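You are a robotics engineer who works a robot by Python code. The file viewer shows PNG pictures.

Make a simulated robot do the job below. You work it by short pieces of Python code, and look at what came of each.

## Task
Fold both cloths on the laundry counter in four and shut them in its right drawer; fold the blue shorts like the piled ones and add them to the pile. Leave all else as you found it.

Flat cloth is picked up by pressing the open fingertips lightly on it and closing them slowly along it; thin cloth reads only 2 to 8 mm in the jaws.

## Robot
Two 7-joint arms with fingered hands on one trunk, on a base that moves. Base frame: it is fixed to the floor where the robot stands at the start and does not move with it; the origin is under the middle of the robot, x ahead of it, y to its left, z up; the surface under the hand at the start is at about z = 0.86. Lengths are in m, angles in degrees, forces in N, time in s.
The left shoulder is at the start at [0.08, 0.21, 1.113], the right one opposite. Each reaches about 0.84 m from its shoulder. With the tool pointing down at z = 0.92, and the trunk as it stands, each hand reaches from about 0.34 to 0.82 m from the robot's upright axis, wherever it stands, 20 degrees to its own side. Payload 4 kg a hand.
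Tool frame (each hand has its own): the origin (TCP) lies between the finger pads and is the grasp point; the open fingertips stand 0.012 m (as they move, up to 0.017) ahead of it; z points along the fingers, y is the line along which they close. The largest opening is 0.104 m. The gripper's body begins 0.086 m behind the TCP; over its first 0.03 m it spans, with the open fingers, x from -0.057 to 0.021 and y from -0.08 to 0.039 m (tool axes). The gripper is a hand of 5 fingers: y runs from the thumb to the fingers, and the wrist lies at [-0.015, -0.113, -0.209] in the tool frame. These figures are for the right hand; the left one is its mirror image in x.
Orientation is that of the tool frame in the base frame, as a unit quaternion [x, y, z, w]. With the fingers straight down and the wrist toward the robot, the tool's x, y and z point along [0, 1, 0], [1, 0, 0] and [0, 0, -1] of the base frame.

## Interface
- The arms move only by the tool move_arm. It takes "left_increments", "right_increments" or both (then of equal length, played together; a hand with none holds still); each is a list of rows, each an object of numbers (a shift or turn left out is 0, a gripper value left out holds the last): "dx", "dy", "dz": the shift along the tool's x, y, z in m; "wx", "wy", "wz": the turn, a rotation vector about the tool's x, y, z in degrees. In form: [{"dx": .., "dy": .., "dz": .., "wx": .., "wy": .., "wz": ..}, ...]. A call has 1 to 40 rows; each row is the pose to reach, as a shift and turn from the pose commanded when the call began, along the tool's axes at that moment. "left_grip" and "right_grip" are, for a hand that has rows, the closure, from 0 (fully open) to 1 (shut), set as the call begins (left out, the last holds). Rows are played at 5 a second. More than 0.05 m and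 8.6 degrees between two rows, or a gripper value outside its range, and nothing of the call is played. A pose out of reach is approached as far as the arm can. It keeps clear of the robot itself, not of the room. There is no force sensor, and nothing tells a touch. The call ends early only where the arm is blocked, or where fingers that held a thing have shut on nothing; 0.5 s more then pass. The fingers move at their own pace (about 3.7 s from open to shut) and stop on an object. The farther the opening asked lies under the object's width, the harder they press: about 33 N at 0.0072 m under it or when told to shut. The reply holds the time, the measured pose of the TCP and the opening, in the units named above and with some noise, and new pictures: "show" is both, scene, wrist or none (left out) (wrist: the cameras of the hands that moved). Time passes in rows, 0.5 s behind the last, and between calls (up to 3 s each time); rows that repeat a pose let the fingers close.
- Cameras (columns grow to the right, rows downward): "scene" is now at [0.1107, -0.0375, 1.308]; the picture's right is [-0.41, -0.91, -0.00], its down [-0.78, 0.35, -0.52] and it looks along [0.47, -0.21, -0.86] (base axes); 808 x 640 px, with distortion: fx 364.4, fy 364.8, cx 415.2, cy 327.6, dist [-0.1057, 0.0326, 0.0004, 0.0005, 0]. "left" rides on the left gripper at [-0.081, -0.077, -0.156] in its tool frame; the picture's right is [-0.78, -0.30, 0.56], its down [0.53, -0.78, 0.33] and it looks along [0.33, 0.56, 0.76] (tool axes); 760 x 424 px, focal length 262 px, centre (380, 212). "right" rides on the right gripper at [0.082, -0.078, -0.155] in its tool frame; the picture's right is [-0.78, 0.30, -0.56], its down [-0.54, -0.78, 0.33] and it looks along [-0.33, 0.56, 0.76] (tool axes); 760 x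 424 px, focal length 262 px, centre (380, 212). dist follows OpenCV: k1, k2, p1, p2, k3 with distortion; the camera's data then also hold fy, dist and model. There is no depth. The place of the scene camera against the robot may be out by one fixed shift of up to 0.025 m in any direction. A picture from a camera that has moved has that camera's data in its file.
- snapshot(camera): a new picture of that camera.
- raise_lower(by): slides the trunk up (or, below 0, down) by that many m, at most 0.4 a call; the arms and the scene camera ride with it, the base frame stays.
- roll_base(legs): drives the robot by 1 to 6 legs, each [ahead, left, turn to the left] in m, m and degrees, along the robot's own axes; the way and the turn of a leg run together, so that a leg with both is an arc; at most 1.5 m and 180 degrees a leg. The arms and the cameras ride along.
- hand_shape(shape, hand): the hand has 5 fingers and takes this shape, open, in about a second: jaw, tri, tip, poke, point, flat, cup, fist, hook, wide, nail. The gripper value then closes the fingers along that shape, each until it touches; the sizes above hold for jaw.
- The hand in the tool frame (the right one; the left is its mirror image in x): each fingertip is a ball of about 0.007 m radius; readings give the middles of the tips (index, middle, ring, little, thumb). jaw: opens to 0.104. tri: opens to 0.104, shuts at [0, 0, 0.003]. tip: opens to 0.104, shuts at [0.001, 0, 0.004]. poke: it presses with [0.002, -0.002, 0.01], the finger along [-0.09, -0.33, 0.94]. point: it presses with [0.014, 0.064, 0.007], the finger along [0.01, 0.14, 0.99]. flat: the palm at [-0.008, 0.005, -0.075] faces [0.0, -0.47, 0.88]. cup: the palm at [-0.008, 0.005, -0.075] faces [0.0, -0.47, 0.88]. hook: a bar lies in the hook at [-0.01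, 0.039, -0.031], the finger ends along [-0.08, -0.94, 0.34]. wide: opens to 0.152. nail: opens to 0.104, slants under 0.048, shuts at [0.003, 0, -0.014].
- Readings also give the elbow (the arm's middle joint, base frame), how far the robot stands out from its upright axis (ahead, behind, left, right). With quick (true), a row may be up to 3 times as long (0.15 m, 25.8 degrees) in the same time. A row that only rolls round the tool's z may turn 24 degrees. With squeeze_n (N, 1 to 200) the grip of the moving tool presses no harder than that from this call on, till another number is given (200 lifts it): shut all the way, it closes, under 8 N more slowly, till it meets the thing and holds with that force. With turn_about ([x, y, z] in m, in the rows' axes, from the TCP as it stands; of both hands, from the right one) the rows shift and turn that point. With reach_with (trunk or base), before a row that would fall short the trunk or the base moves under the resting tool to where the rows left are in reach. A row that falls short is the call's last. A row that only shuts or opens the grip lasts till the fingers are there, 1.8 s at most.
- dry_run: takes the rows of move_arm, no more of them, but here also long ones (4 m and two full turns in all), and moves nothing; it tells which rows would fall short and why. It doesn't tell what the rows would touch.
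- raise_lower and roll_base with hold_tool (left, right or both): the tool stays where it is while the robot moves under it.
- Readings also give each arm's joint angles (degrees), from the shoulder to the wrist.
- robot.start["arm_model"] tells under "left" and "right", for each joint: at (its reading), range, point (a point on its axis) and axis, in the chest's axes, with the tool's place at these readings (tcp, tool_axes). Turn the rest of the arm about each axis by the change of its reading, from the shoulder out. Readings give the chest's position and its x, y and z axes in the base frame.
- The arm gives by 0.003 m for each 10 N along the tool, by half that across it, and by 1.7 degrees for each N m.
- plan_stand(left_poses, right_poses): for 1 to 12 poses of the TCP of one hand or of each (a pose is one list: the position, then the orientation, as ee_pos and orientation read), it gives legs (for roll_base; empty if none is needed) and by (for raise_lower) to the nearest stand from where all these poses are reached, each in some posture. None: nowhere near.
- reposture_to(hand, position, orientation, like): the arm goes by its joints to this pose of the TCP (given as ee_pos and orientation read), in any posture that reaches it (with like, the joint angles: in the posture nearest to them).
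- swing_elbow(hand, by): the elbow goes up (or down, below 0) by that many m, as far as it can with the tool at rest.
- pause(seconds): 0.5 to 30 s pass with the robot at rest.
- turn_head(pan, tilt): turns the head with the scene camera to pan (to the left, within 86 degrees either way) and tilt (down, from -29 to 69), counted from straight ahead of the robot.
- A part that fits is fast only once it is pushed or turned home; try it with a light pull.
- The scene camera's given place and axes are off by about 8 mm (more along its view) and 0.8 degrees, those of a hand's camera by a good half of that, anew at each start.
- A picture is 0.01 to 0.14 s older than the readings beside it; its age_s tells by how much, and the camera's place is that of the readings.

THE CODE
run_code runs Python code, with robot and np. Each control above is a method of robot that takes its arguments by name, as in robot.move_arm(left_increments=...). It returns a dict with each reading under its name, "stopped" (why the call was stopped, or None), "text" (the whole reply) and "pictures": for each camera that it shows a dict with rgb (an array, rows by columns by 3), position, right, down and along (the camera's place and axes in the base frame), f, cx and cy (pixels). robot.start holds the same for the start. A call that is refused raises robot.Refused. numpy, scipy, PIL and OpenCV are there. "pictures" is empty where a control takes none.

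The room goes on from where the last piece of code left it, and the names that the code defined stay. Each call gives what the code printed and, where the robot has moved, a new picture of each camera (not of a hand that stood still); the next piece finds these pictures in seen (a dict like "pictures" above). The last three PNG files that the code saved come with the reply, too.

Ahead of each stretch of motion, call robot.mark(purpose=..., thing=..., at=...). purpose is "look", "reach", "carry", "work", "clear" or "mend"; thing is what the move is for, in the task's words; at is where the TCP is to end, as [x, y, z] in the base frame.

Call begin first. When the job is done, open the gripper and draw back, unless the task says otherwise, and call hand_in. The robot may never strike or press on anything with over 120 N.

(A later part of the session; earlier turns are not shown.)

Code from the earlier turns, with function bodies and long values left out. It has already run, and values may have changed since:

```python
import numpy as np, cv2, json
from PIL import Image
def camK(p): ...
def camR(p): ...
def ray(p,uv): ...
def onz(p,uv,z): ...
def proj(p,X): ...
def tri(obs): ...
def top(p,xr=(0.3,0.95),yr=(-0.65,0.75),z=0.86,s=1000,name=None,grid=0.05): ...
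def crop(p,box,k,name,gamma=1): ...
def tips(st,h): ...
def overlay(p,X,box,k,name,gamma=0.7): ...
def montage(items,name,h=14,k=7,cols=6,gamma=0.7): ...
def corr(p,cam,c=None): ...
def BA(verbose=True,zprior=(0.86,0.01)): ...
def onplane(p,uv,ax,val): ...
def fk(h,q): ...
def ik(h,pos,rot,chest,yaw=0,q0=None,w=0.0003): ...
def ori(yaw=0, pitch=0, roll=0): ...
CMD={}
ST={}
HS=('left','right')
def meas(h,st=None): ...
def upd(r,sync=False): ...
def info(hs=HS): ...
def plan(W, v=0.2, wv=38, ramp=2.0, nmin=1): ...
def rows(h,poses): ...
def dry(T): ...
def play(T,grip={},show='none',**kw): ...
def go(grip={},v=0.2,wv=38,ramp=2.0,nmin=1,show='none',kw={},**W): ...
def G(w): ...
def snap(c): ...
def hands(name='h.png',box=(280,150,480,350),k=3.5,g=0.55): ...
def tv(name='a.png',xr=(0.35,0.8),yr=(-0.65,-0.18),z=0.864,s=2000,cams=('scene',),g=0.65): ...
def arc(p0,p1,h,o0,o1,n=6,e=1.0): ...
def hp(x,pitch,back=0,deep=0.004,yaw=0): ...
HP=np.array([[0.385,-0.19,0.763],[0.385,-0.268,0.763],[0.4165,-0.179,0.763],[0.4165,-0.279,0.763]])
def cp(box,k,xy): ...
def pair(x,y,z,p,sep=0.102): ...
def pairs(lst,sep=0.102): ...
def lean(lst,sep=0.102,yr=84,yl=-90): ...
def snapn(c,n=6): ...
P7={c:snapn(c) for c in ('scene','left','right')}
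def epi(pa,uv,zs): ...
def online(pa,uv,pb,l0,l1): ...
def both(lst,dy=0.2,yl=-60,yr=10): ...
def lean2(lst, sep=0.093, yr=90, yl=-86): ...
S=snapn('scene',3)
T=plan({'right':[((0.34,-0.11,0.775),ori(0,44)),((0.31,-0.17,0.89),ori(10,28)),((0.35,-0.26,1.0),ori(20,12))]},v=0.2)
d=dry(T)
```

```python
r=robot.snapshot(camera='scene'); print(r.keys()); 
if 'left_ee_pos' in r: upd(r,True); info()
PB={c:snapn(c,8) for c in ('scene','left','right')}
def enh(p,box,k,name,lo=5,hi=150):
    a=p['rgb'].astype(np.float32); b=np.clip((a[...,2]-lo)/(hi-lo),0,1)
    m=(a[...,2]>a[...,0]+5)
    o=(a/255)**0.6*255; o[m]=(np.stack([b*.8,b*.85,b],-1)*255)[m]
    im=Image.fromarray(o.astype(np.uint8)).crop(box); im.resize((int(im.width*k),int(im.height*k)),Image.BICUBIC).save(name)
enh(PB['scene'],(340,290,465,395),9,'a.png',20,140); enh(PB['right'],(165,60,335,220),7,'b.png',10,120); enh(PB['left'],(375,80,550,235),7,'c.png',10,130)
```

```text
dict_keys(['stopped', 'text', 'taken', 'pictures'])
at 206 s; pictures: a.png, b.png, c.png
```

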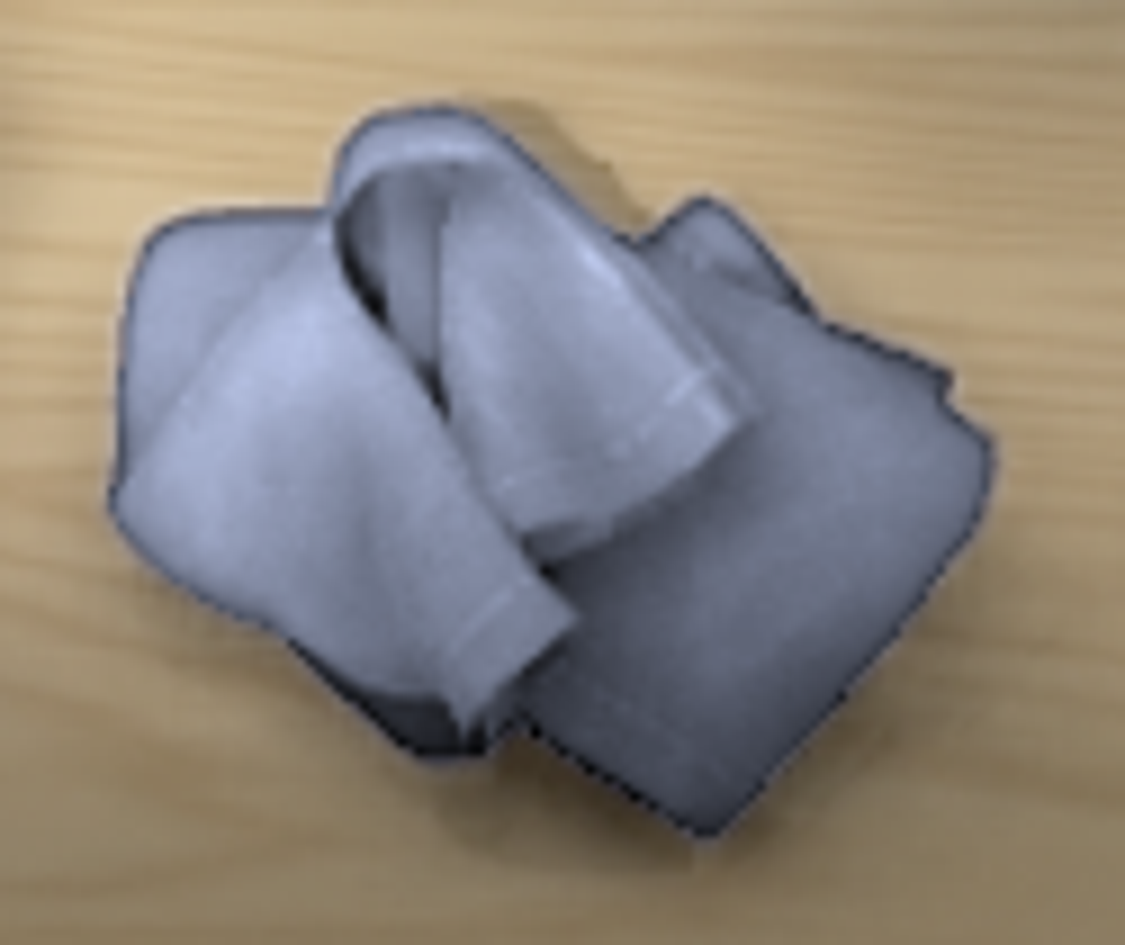

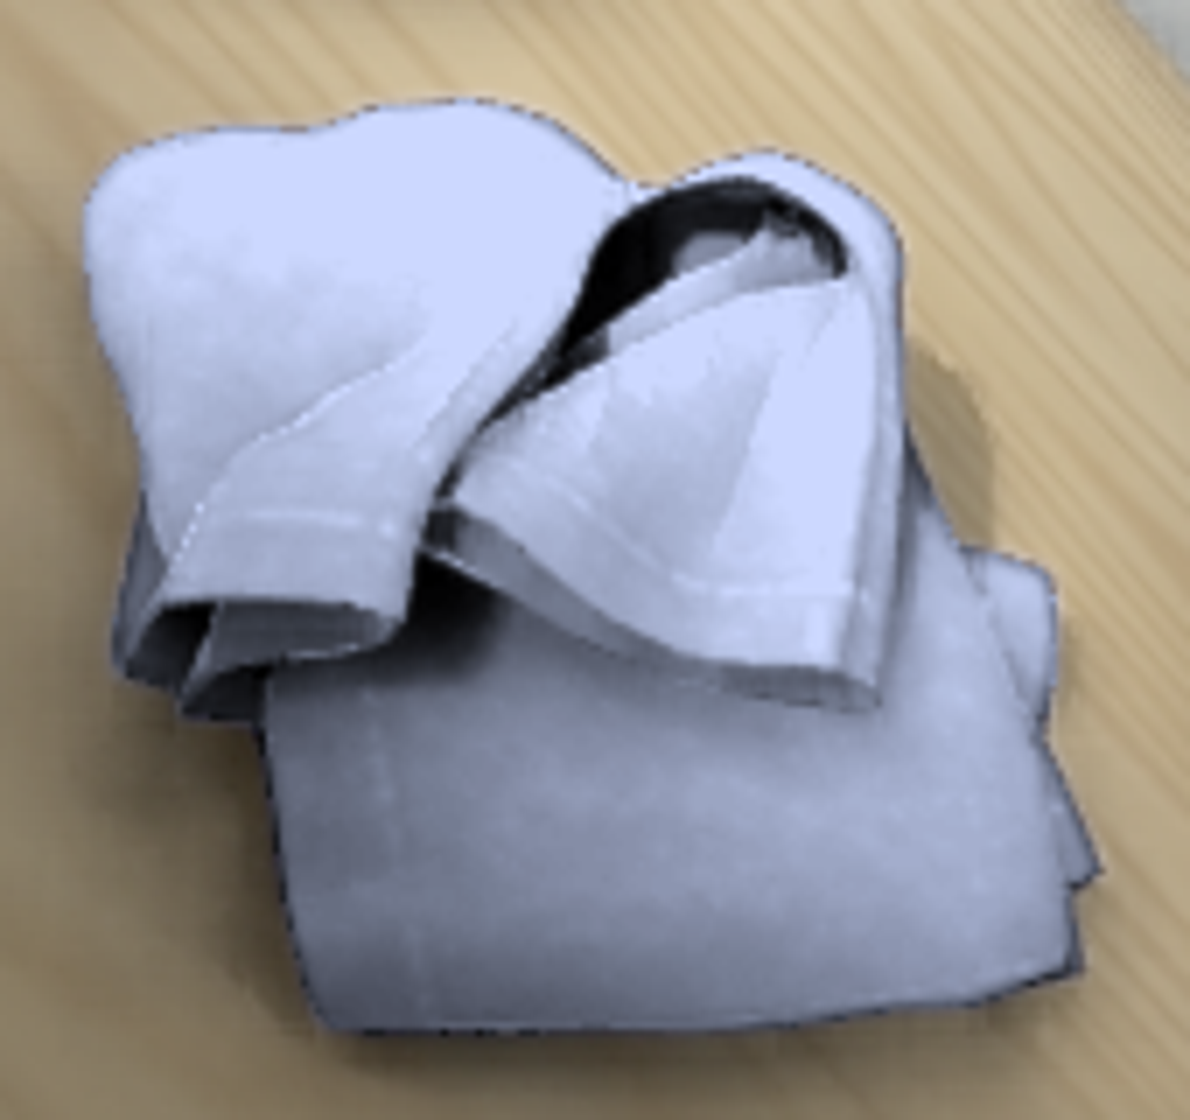

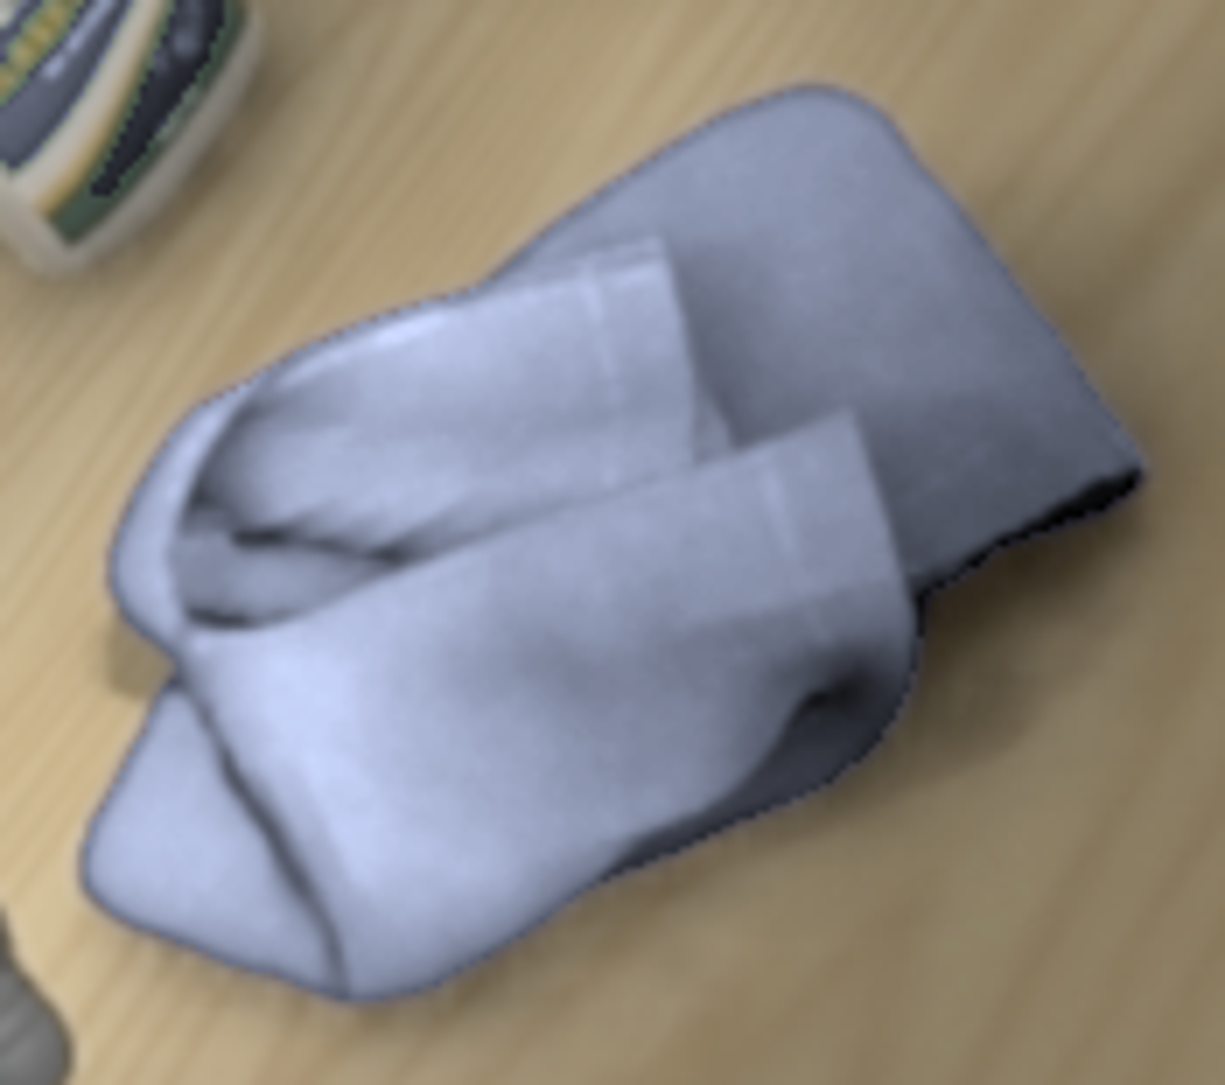

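```python
crop(P7['right'],(0,0,210,120),6,'a.png',0.4); crop(P7['left'],(375,150,625,355),5,'b.png',0.4)
im=top(P7['scene'],z=0.885,xr=(0.42,0.72),yr=(0.15,0.47),s=3500); Image.fromarray((255*(im/255)**0.45).astype(np.uint8)).save('c.png')
```

```text
at 206 s; pictures: a.png, b.png, c.png
```

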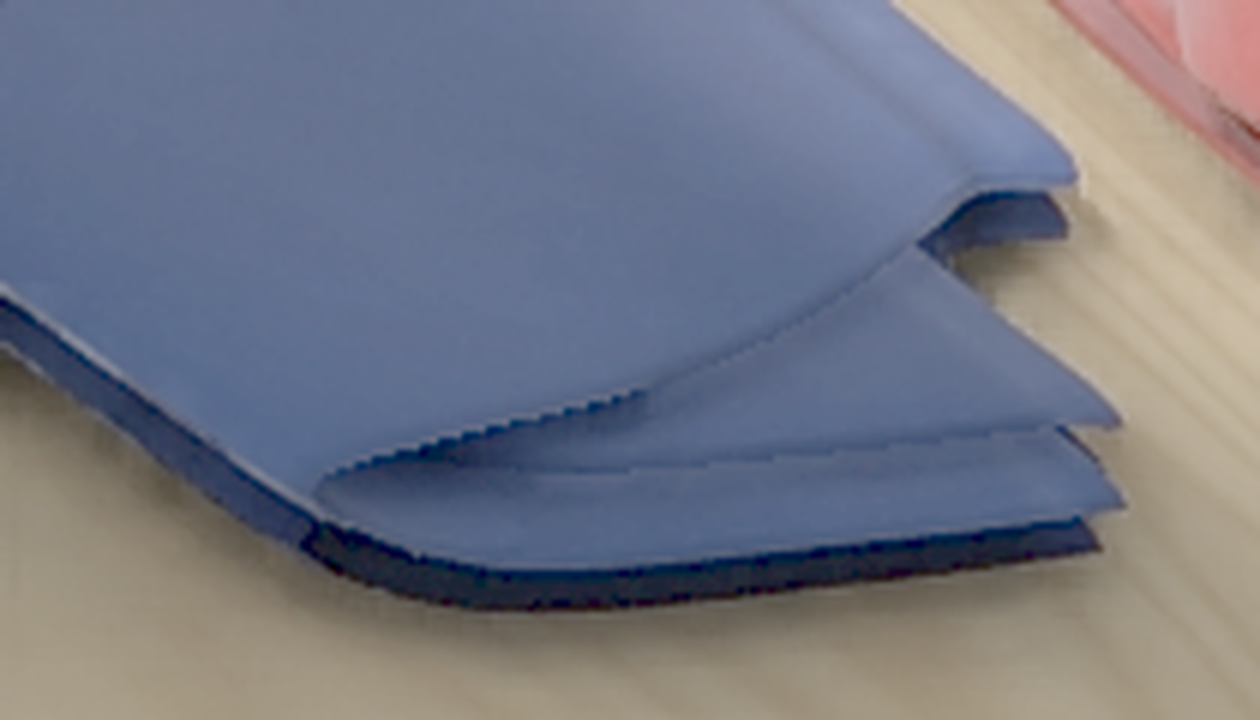

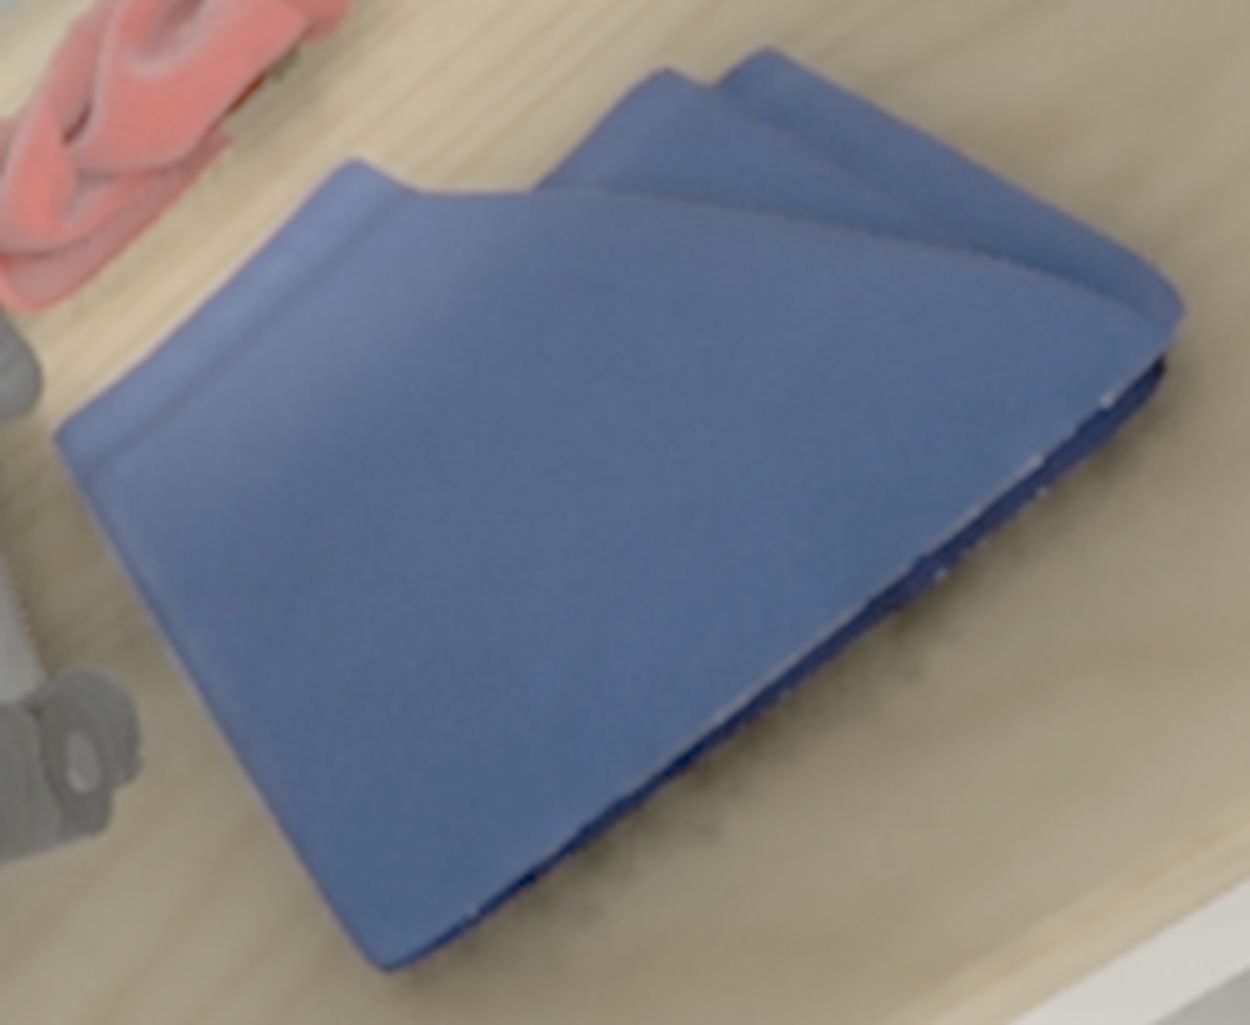

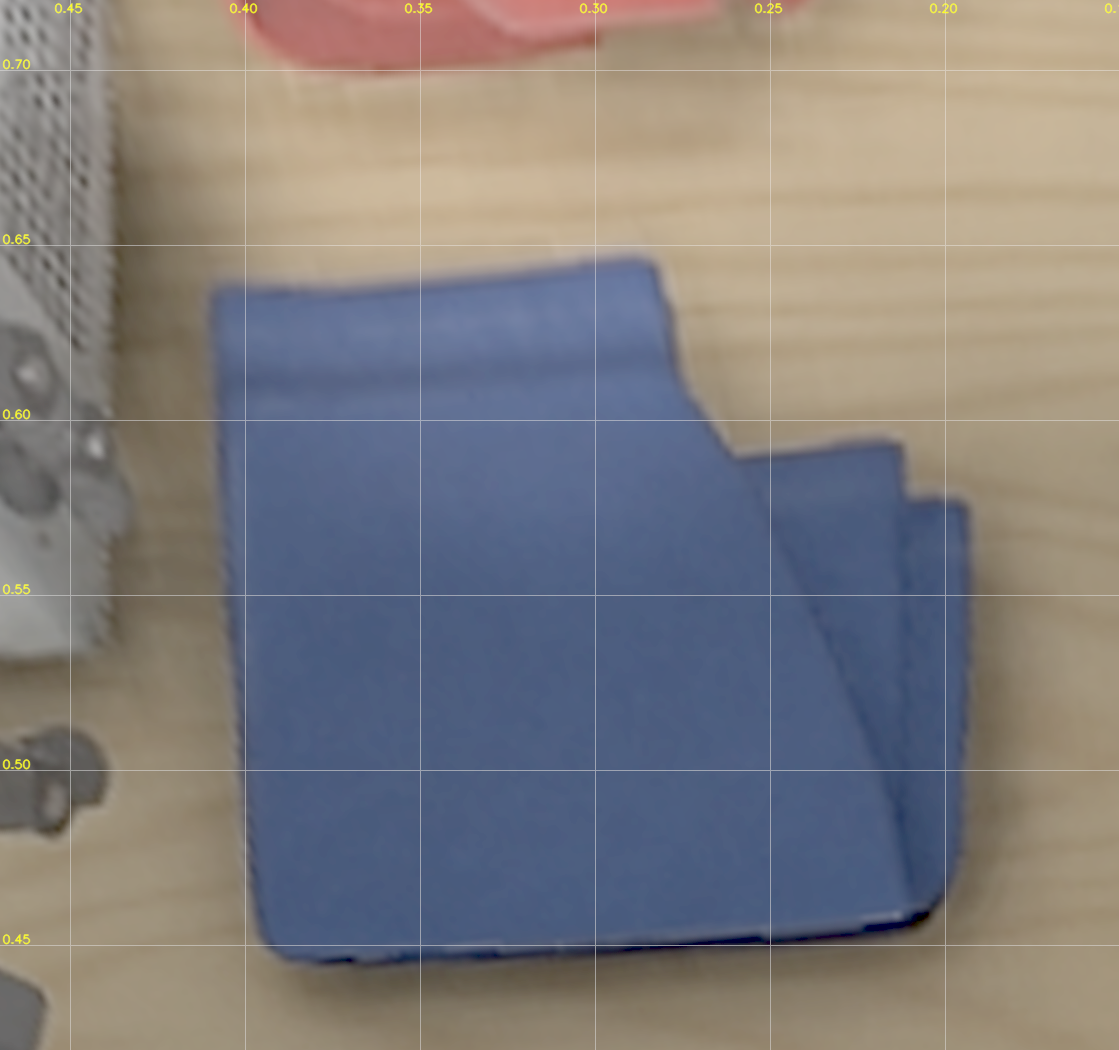

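```python
PB={c:snapn(c,8) for c in ('scene','left','right')}
Image.fromarray(PB['scene']['rgb']).save('a.png')
Image.fromarray(np.vstack([PB['left']['rgb'],PB['right']['rgb']])).save('b.png')
print({c:proj(PB[c],[[0.62,0,0.9],[0.545,0.3,0.885]]).round() .tolist() for c in PB})
```

```text
{'scene': [[399.0, 332.0], [252.0, 354.0]], 'left': [[442.0, 150.0], [351.0, 376.0]], 'right': [[262.0, 127.0], [-19.0, -83.0]]}
at 206 s; pictures: a.png, b.png
```

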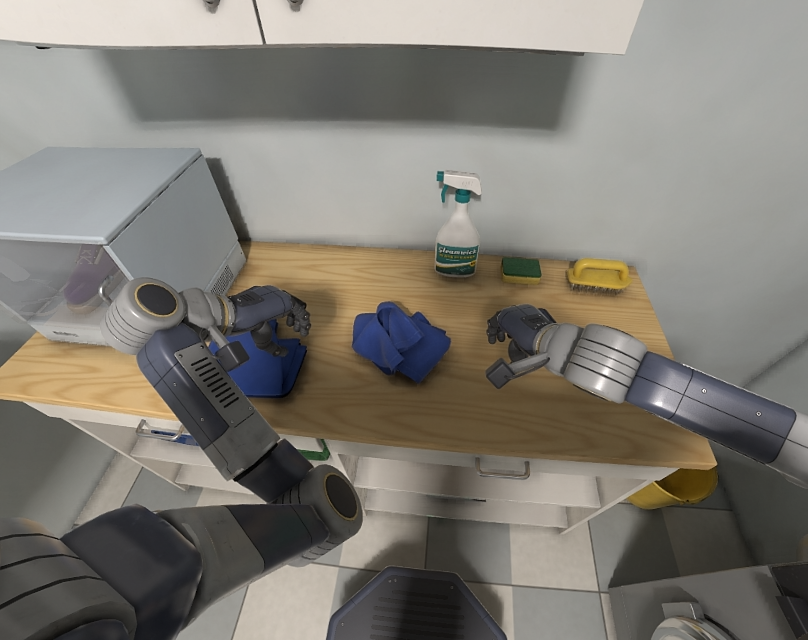

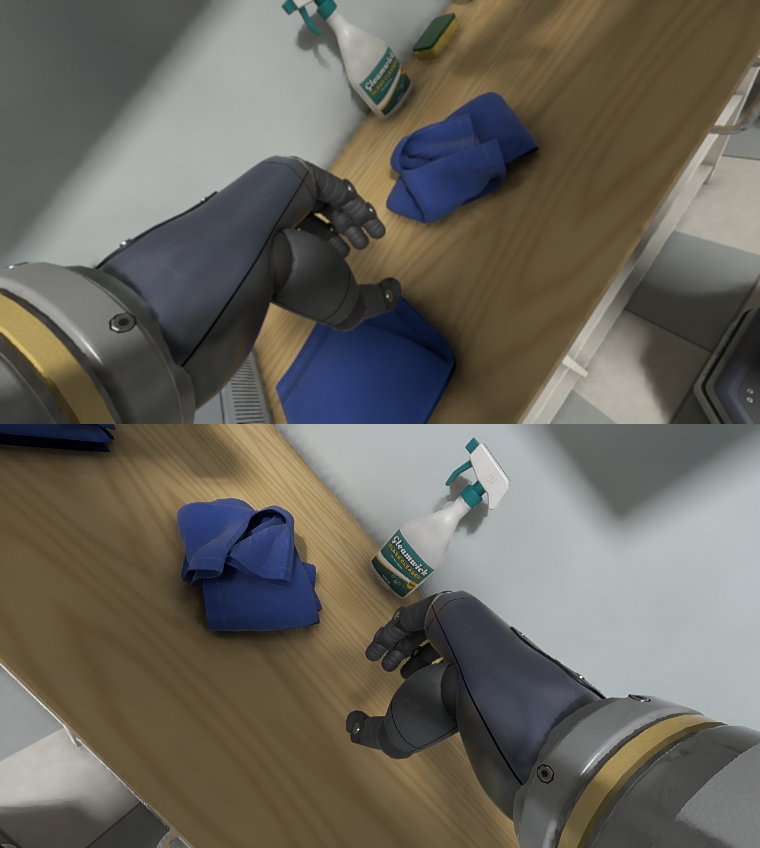

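```python
PB={c:snapn(c,16) for c in ('scene','left','right')}
enh(PB['scene'],(342,290,462,395),9,'a.png',20,150)
enh(PB['left'],(378,82,548,232),7,'b.png',10,150)
enh(PB['right'],(168,62,333,217),7,'c.png',10,130)
```

```text
at 206 s; pictures: a.png, b.png, c.png
```

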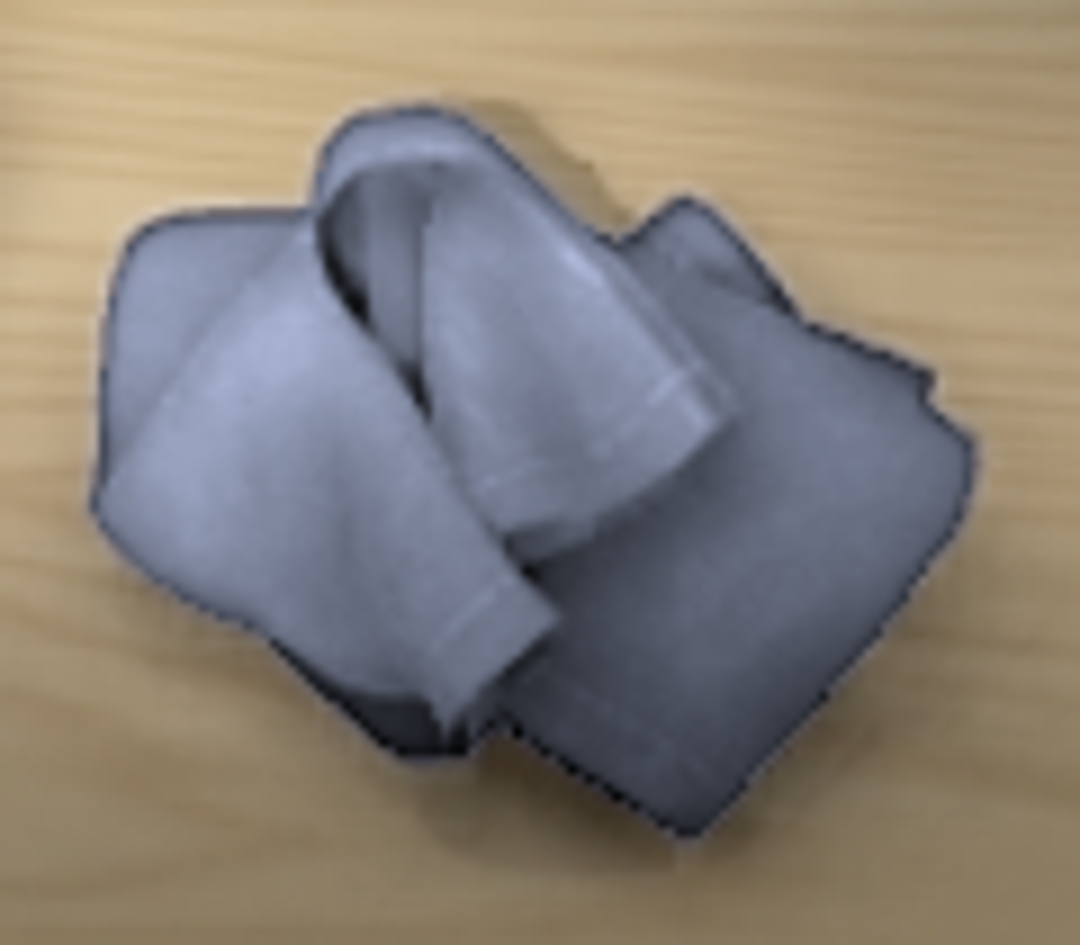

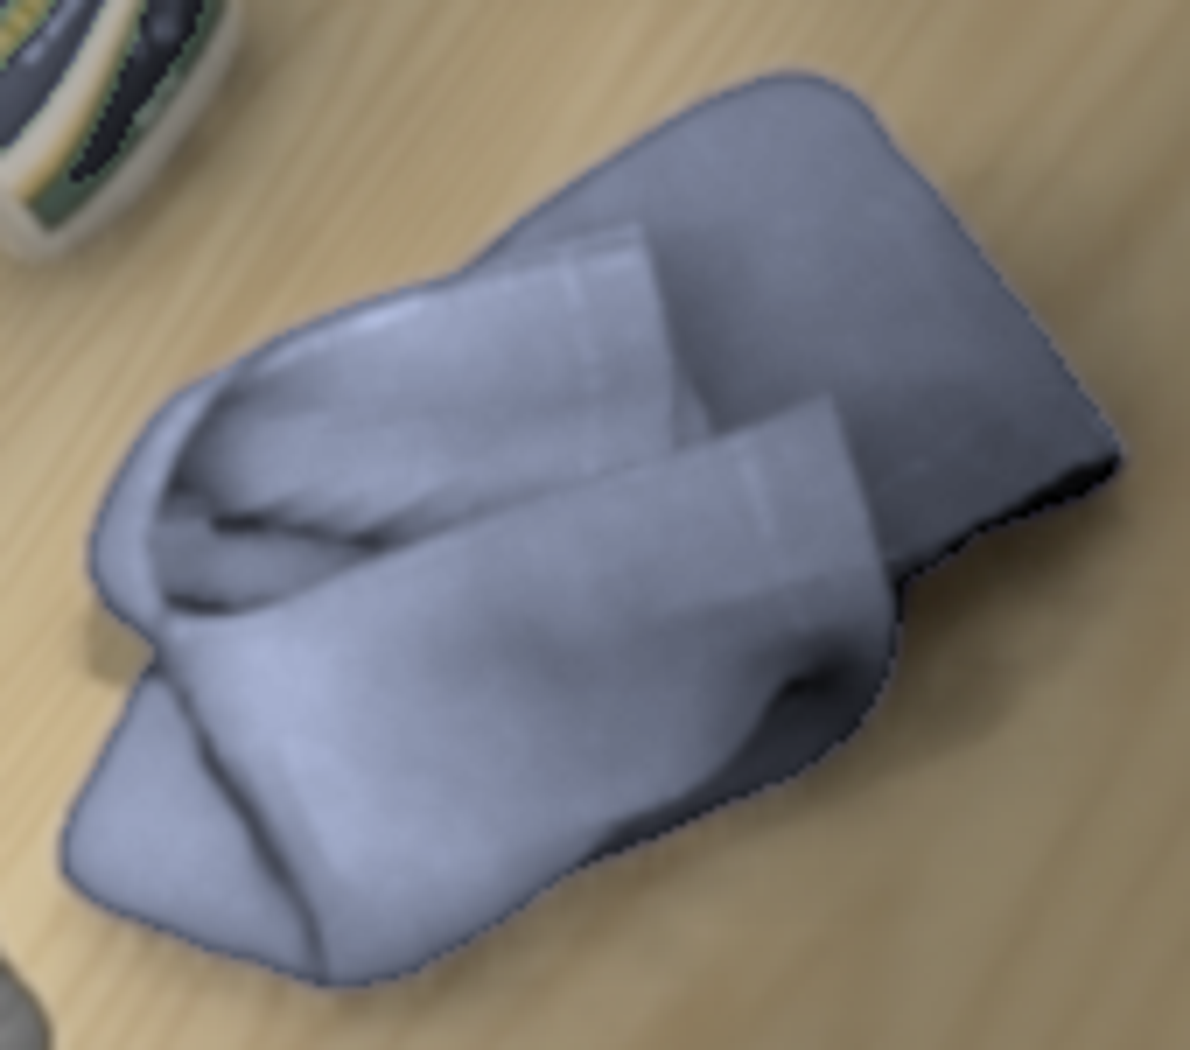

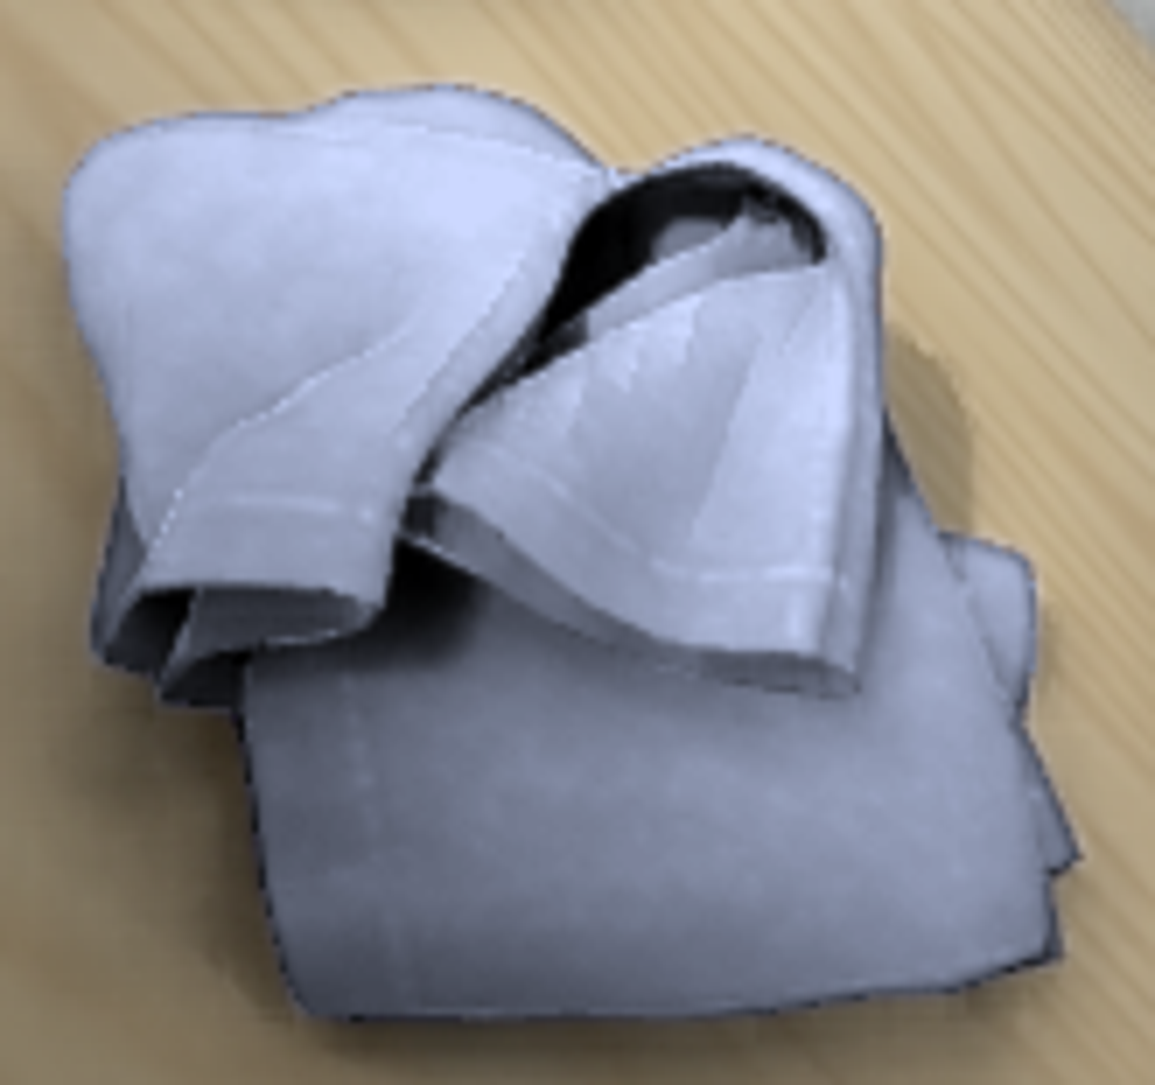

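```python
bs,bl,br=(342,290),(378,82),(168,62)
def T3(s=None,l=None,r=None):
    obs=[]
    if s is not None: obs.append((PB['scene'],cp(bs,9,s)))
    if l is not None: obs.append((PB['left'],cp(bl,7,l)))
    if r is not None: obs.append((PB['right'],cp(br,7,r)))
    X,e=tri(obs); return X,np.round(np.array(e)*1000,1)
pts={'2tip':((556,615),(832,398),(380,608)),'2stitch':((503,585),(745,450),(372,515)),
'3tip':((735,412),(638,226),(858,688)),'3stitch':((695,368),(562,255),(840,575)),
'B2':((692,838),(1122,462),(303,1015)),'B1':((975,450),(800,72),(1035,950)),
'2left':((445,725),(880,590),(145,590)),'2junc':((315,225),(165,630),(605,180)),'arch':((420,160),(165,480),(740,165)),
'3left':((505,535),None,(425,490)),'3leftlow':((525,560),None,(405,535)),'lc':((95,505),(335,985),(70,180)),'lf':((140,230),(62,860),(450,88)),'tipA':((935,375),None,(1078,858)),'tipB':((690,198),None,(1025,550)),'low1':((465,750),None,(163,700)),'low2':((400,755),None,(95,650))}
Q={}
for k,v in pts.items():
    Q[k],e=T3(*v); print(k,Q[k].round(3),e)
n=np.linalg.norm
print(n(Q['2tip']-Q['2stitch']),n(Q['3tip']-Q['3stitch']),n(Q['2tip']-Q['2junc']),n(Q['2junc']-Q['arch']),n(Q['arch']-Q['3tip']))
print(onz(PB['right'],cp(br,7,(280,900)),0.872),onz(PB['right'],cp(br,7,(385,890)),0.875))
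```

```text
2tip [ 0.543 -0.02   0.916] [1.4 1.  1.1]
2stitch [ 0.551 -0.007  0.917] [1.4 0.7 1.8]
3tip [ 0.607 -0.054  0.91 ] [2.6 0.9 2. ]
3stitch [ 0.612 -0.042  0.919] [1.  0.7 1.3]
B2 [ 0.521 -0.05   0.867] [0.3 0.1 0.2]
B1 [ 0.61  -0.108  0.896] [1.1 1.  0.2]
2left [0.527 0.003 0.899] [2.3 1.3 2.9]
2junc [0.655 0.054 0.908] [2.  1.7 3.1]
arch [0.656 0.03  0.931] [4.6 1.9 3.3]
3left [ 0.563 -0.005  0.916] [0.1 0.1]
3leftlow [ 0.557 -0.01   0.915] [0.6 0.6]
lc [0.593 0.098 0.872] [2.1 1.1 3.2]
lf [0.67  0.103 0.881] [3.4 1.2 4.1]
tipA [ 0.634 -0.097  0.895] [0.5 0.5]
tipB [ 0.689 -0.035  0.891] [0.7 0.7]
low1 [0.537 0.003 0.869] [0. 0.]
low2 [0.539 0.018 0.862] [0.1 0.1]
0.014880279198369237 0.016336958648419893 0.13354489547255358 0.03305644074991285 0.09995904214913683
[ 0.5274 -0.0347  0.872 ] [ 0.539 -0.041  0.875]
at 206 s; pictures: none, as the robot has not moved
```

```python
B2=Q['B2'].copy(); u=np.array([0.84,-0.545,0]); v=np.array([0.545,0.84,0]); ez=np.array([0,0,1.])
o=ori(57,32,0)
pre=np.r_[(B2+0.028*u-0.022*v)[:2],0.905]
T=plan({'right':[(pre+np.array([-0.01,-0.03,0.035]),ori(48,26,0)),(pre,o)]},v=0.15)
d=dry(T)
print(ik('right',pre,o,np.array(ST['chest position']),q0=ST['right_joint angles']))
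```

```text
8 rows; dry: every row is in reach
right fingertips at the last pose, as now bent (base frame): [[0.538, -0.061, 0.918], [0.553, -0.07, 0.918], [0.566, -0.081, 0.922], [0.575, -0.093, 0.932], [0.518, -0.104, 0.889]]
(array([  44.0043,   61.0104, -115.4715,   81.9991,   15.1551,    7.2736,   44.2964]), np.float64(1.7753593337386287e-05), np.float64(0.010305659519256815), array([[ 0.0952, -0.2916,  1.3532],
       [ 0.0954, -0.2917,  1.2832],
       [ 0.1521, -0.3465,  1.2398],
       [ 0.2747, -0.4901,  1.1459],
       [ 0.3175, -0.4085,  1.1122],
       [ 0.4319, -0.2655,  1.0224],
       [ 0.4675, -0.2106,  0.9973]]))
at 206 s; pictures: scene
```

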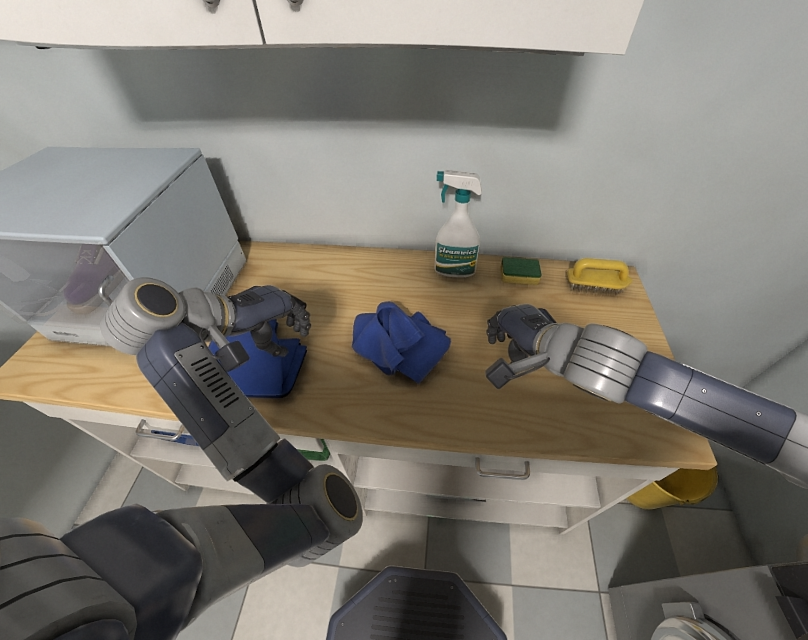

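```python
robot.mark(purpose='reach',thing='blue shorts',at=[0.545,-0.058,0.88])
play(T,grip={'right':G(0.032)}); info()
PC={c:snapn(c,8) for c in ('scene','left','right')}
enh(PC['right'],(230,60,560,340),3.6,'a.png',5,130)
Image.fromarray(PC['scene']['rgb']).save('b.png')
```

```text
left [0.4878 0.159  1.0205] dev mm [-2.8 -2.5  2. ] ang 0.2 w 0.0311 q [-21.2, 32.5, 57.2, 110.3, 16.3, -106.9, -58.7] elb [0.224, 0.053, 1.024]
   tips [[-6.2, 21.9, 3.9], [10.8, 21.6, 4.4], [27.2, 22.8, -0.1], [0.9, -23.0, 2.3]] z [1.0205 1.02   1.0247 1.0366 1.0142]
right [ 0.5296 -0.0851  0.9067] dev mm [-2.5 -1.5  1.7] ang 0.6 w 0.0316 q [42.7, 62.2, -115.9, 81.6, 23.6, 7.9, 37.1] elb [0.273, -0.492, 1.151]
   tips [[6.0, 22.7, 4.6], [-11.1, 22.6, 4.4], [-27.8, 24.0, -0.3], [0.4, -23.9, 2.4]] z [0.915  0.9151 0.9199 0.9297 0.8918]
t 207.9 stopped None base [0.0058, -0.0863, -0.1] chest [0.0111, -0.0863, 1.2827]
at 208 s; pictures: scene, right, a.png, b.png
```

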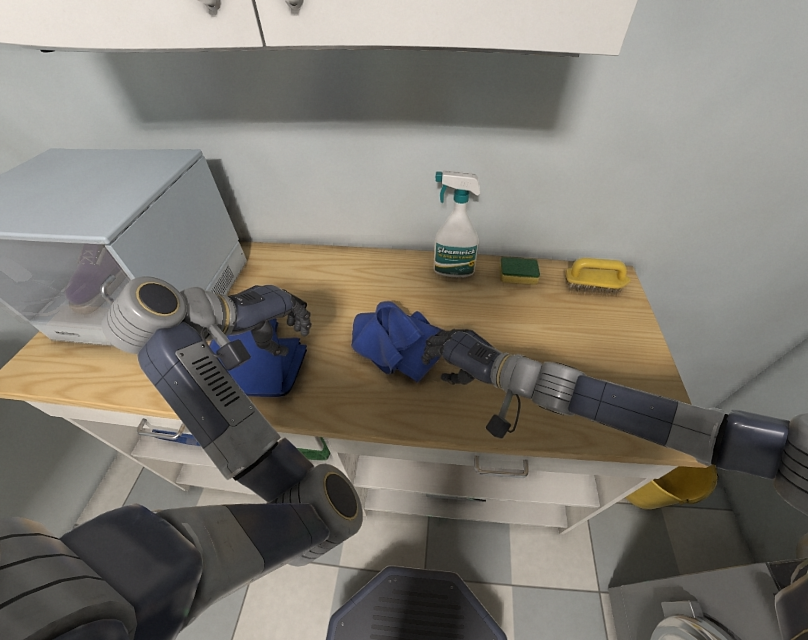

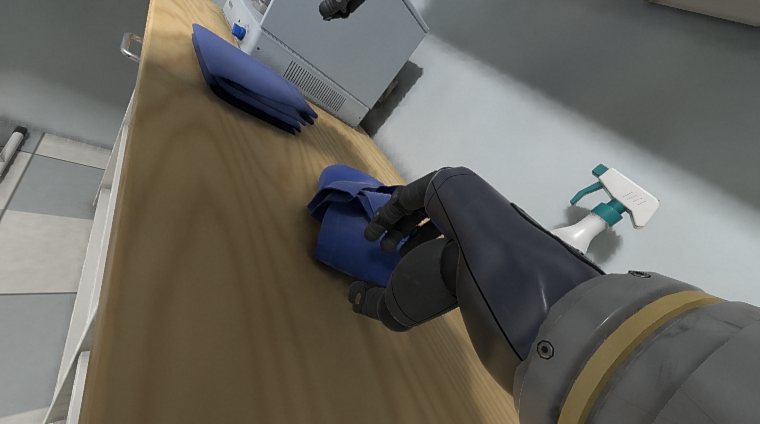

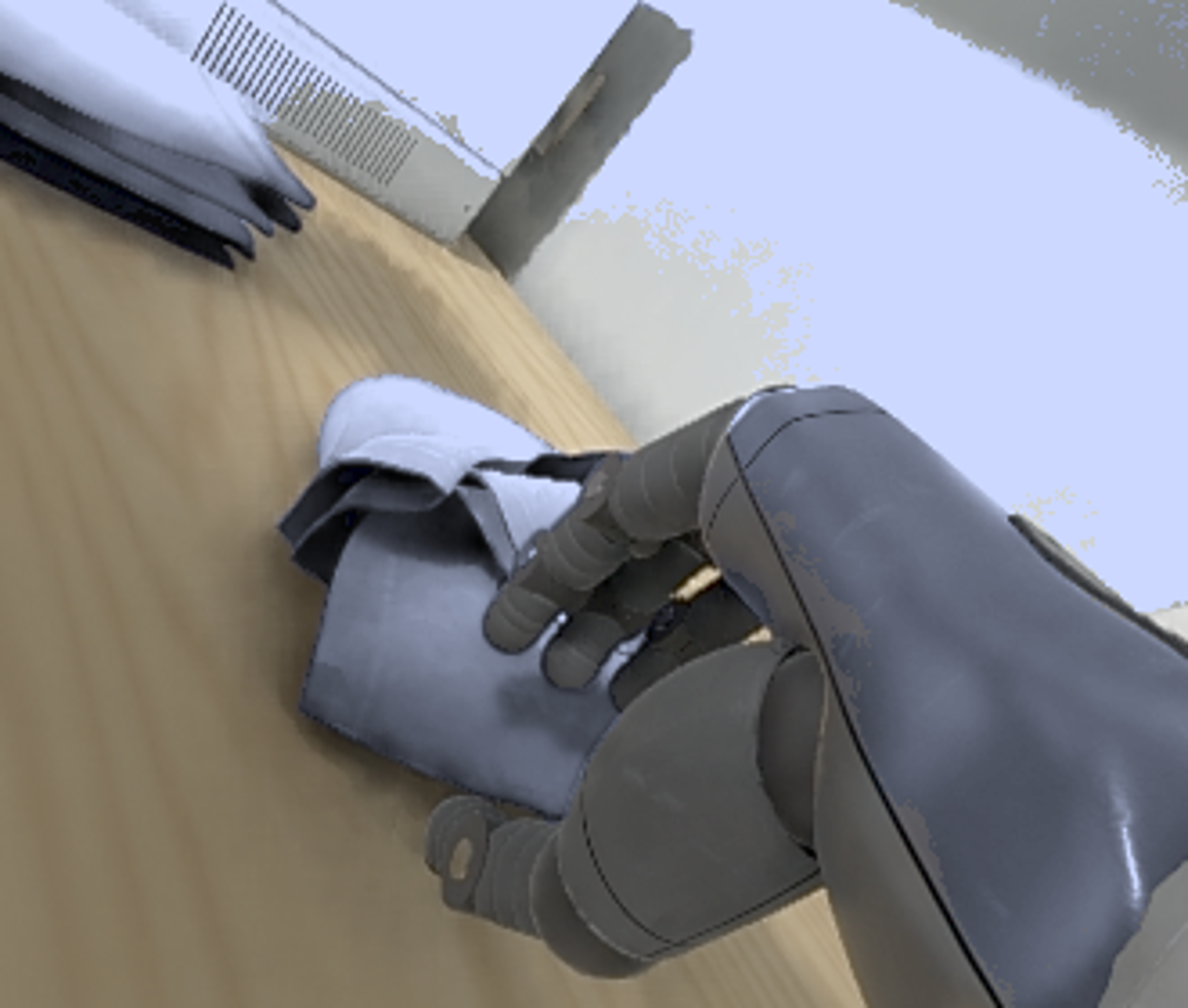

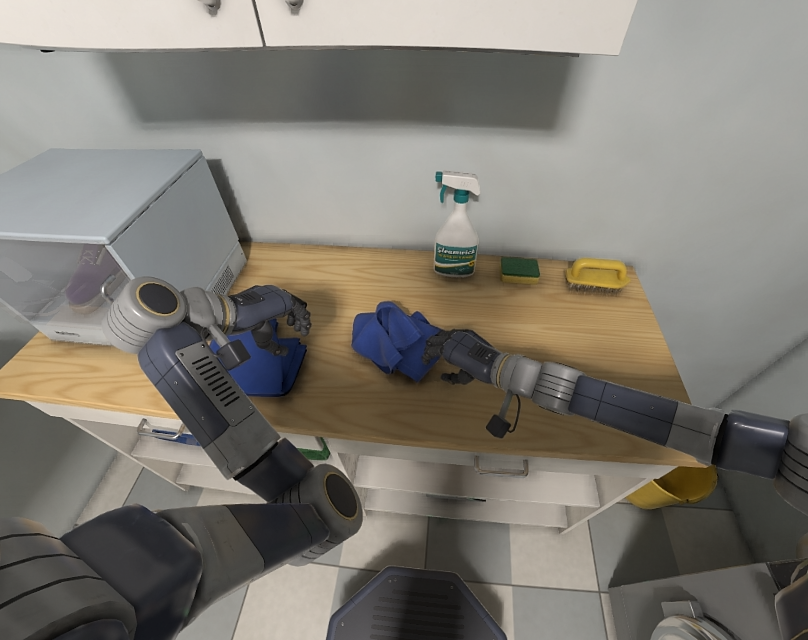

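```python
for h in HS: CMD[h]=meas(h)
PC={c:snapn(c,16) for c in ('scene','left','right')}
crop(PC['right'],(180,10,330,145),8,'a.png',0.5)
crop(PC['right'],(295,155,425,310),7,'b.png',0.5)
enh(PC['left'],(265,285,475,424),6,'c.png',10,140)
X,e=tri([(PC['right'],cp((230,60),3.6,(302,710))),(PB['scene'],cp(bs,9,(692,838))),(PB['left'],cp(bl,7,(1122,462)))]); print(X,e)
X,e=tri([(PC['right'],cp((230,60),3.6,(440,783))),(PB['right'],cp(br,7,(500,1020)))]); print(X,e)
```

```text
[ 0.5199 -0.0494  0.8672] [0.0009246667294352002, 0.000637832784628095, 0.0003027631733524788]
[ 0.5412 -0.0706  0.874 ] [0.0045832305488333735, 0.004583230548833422]
at 208 s; pictures: a.png, b.png, c.png
```

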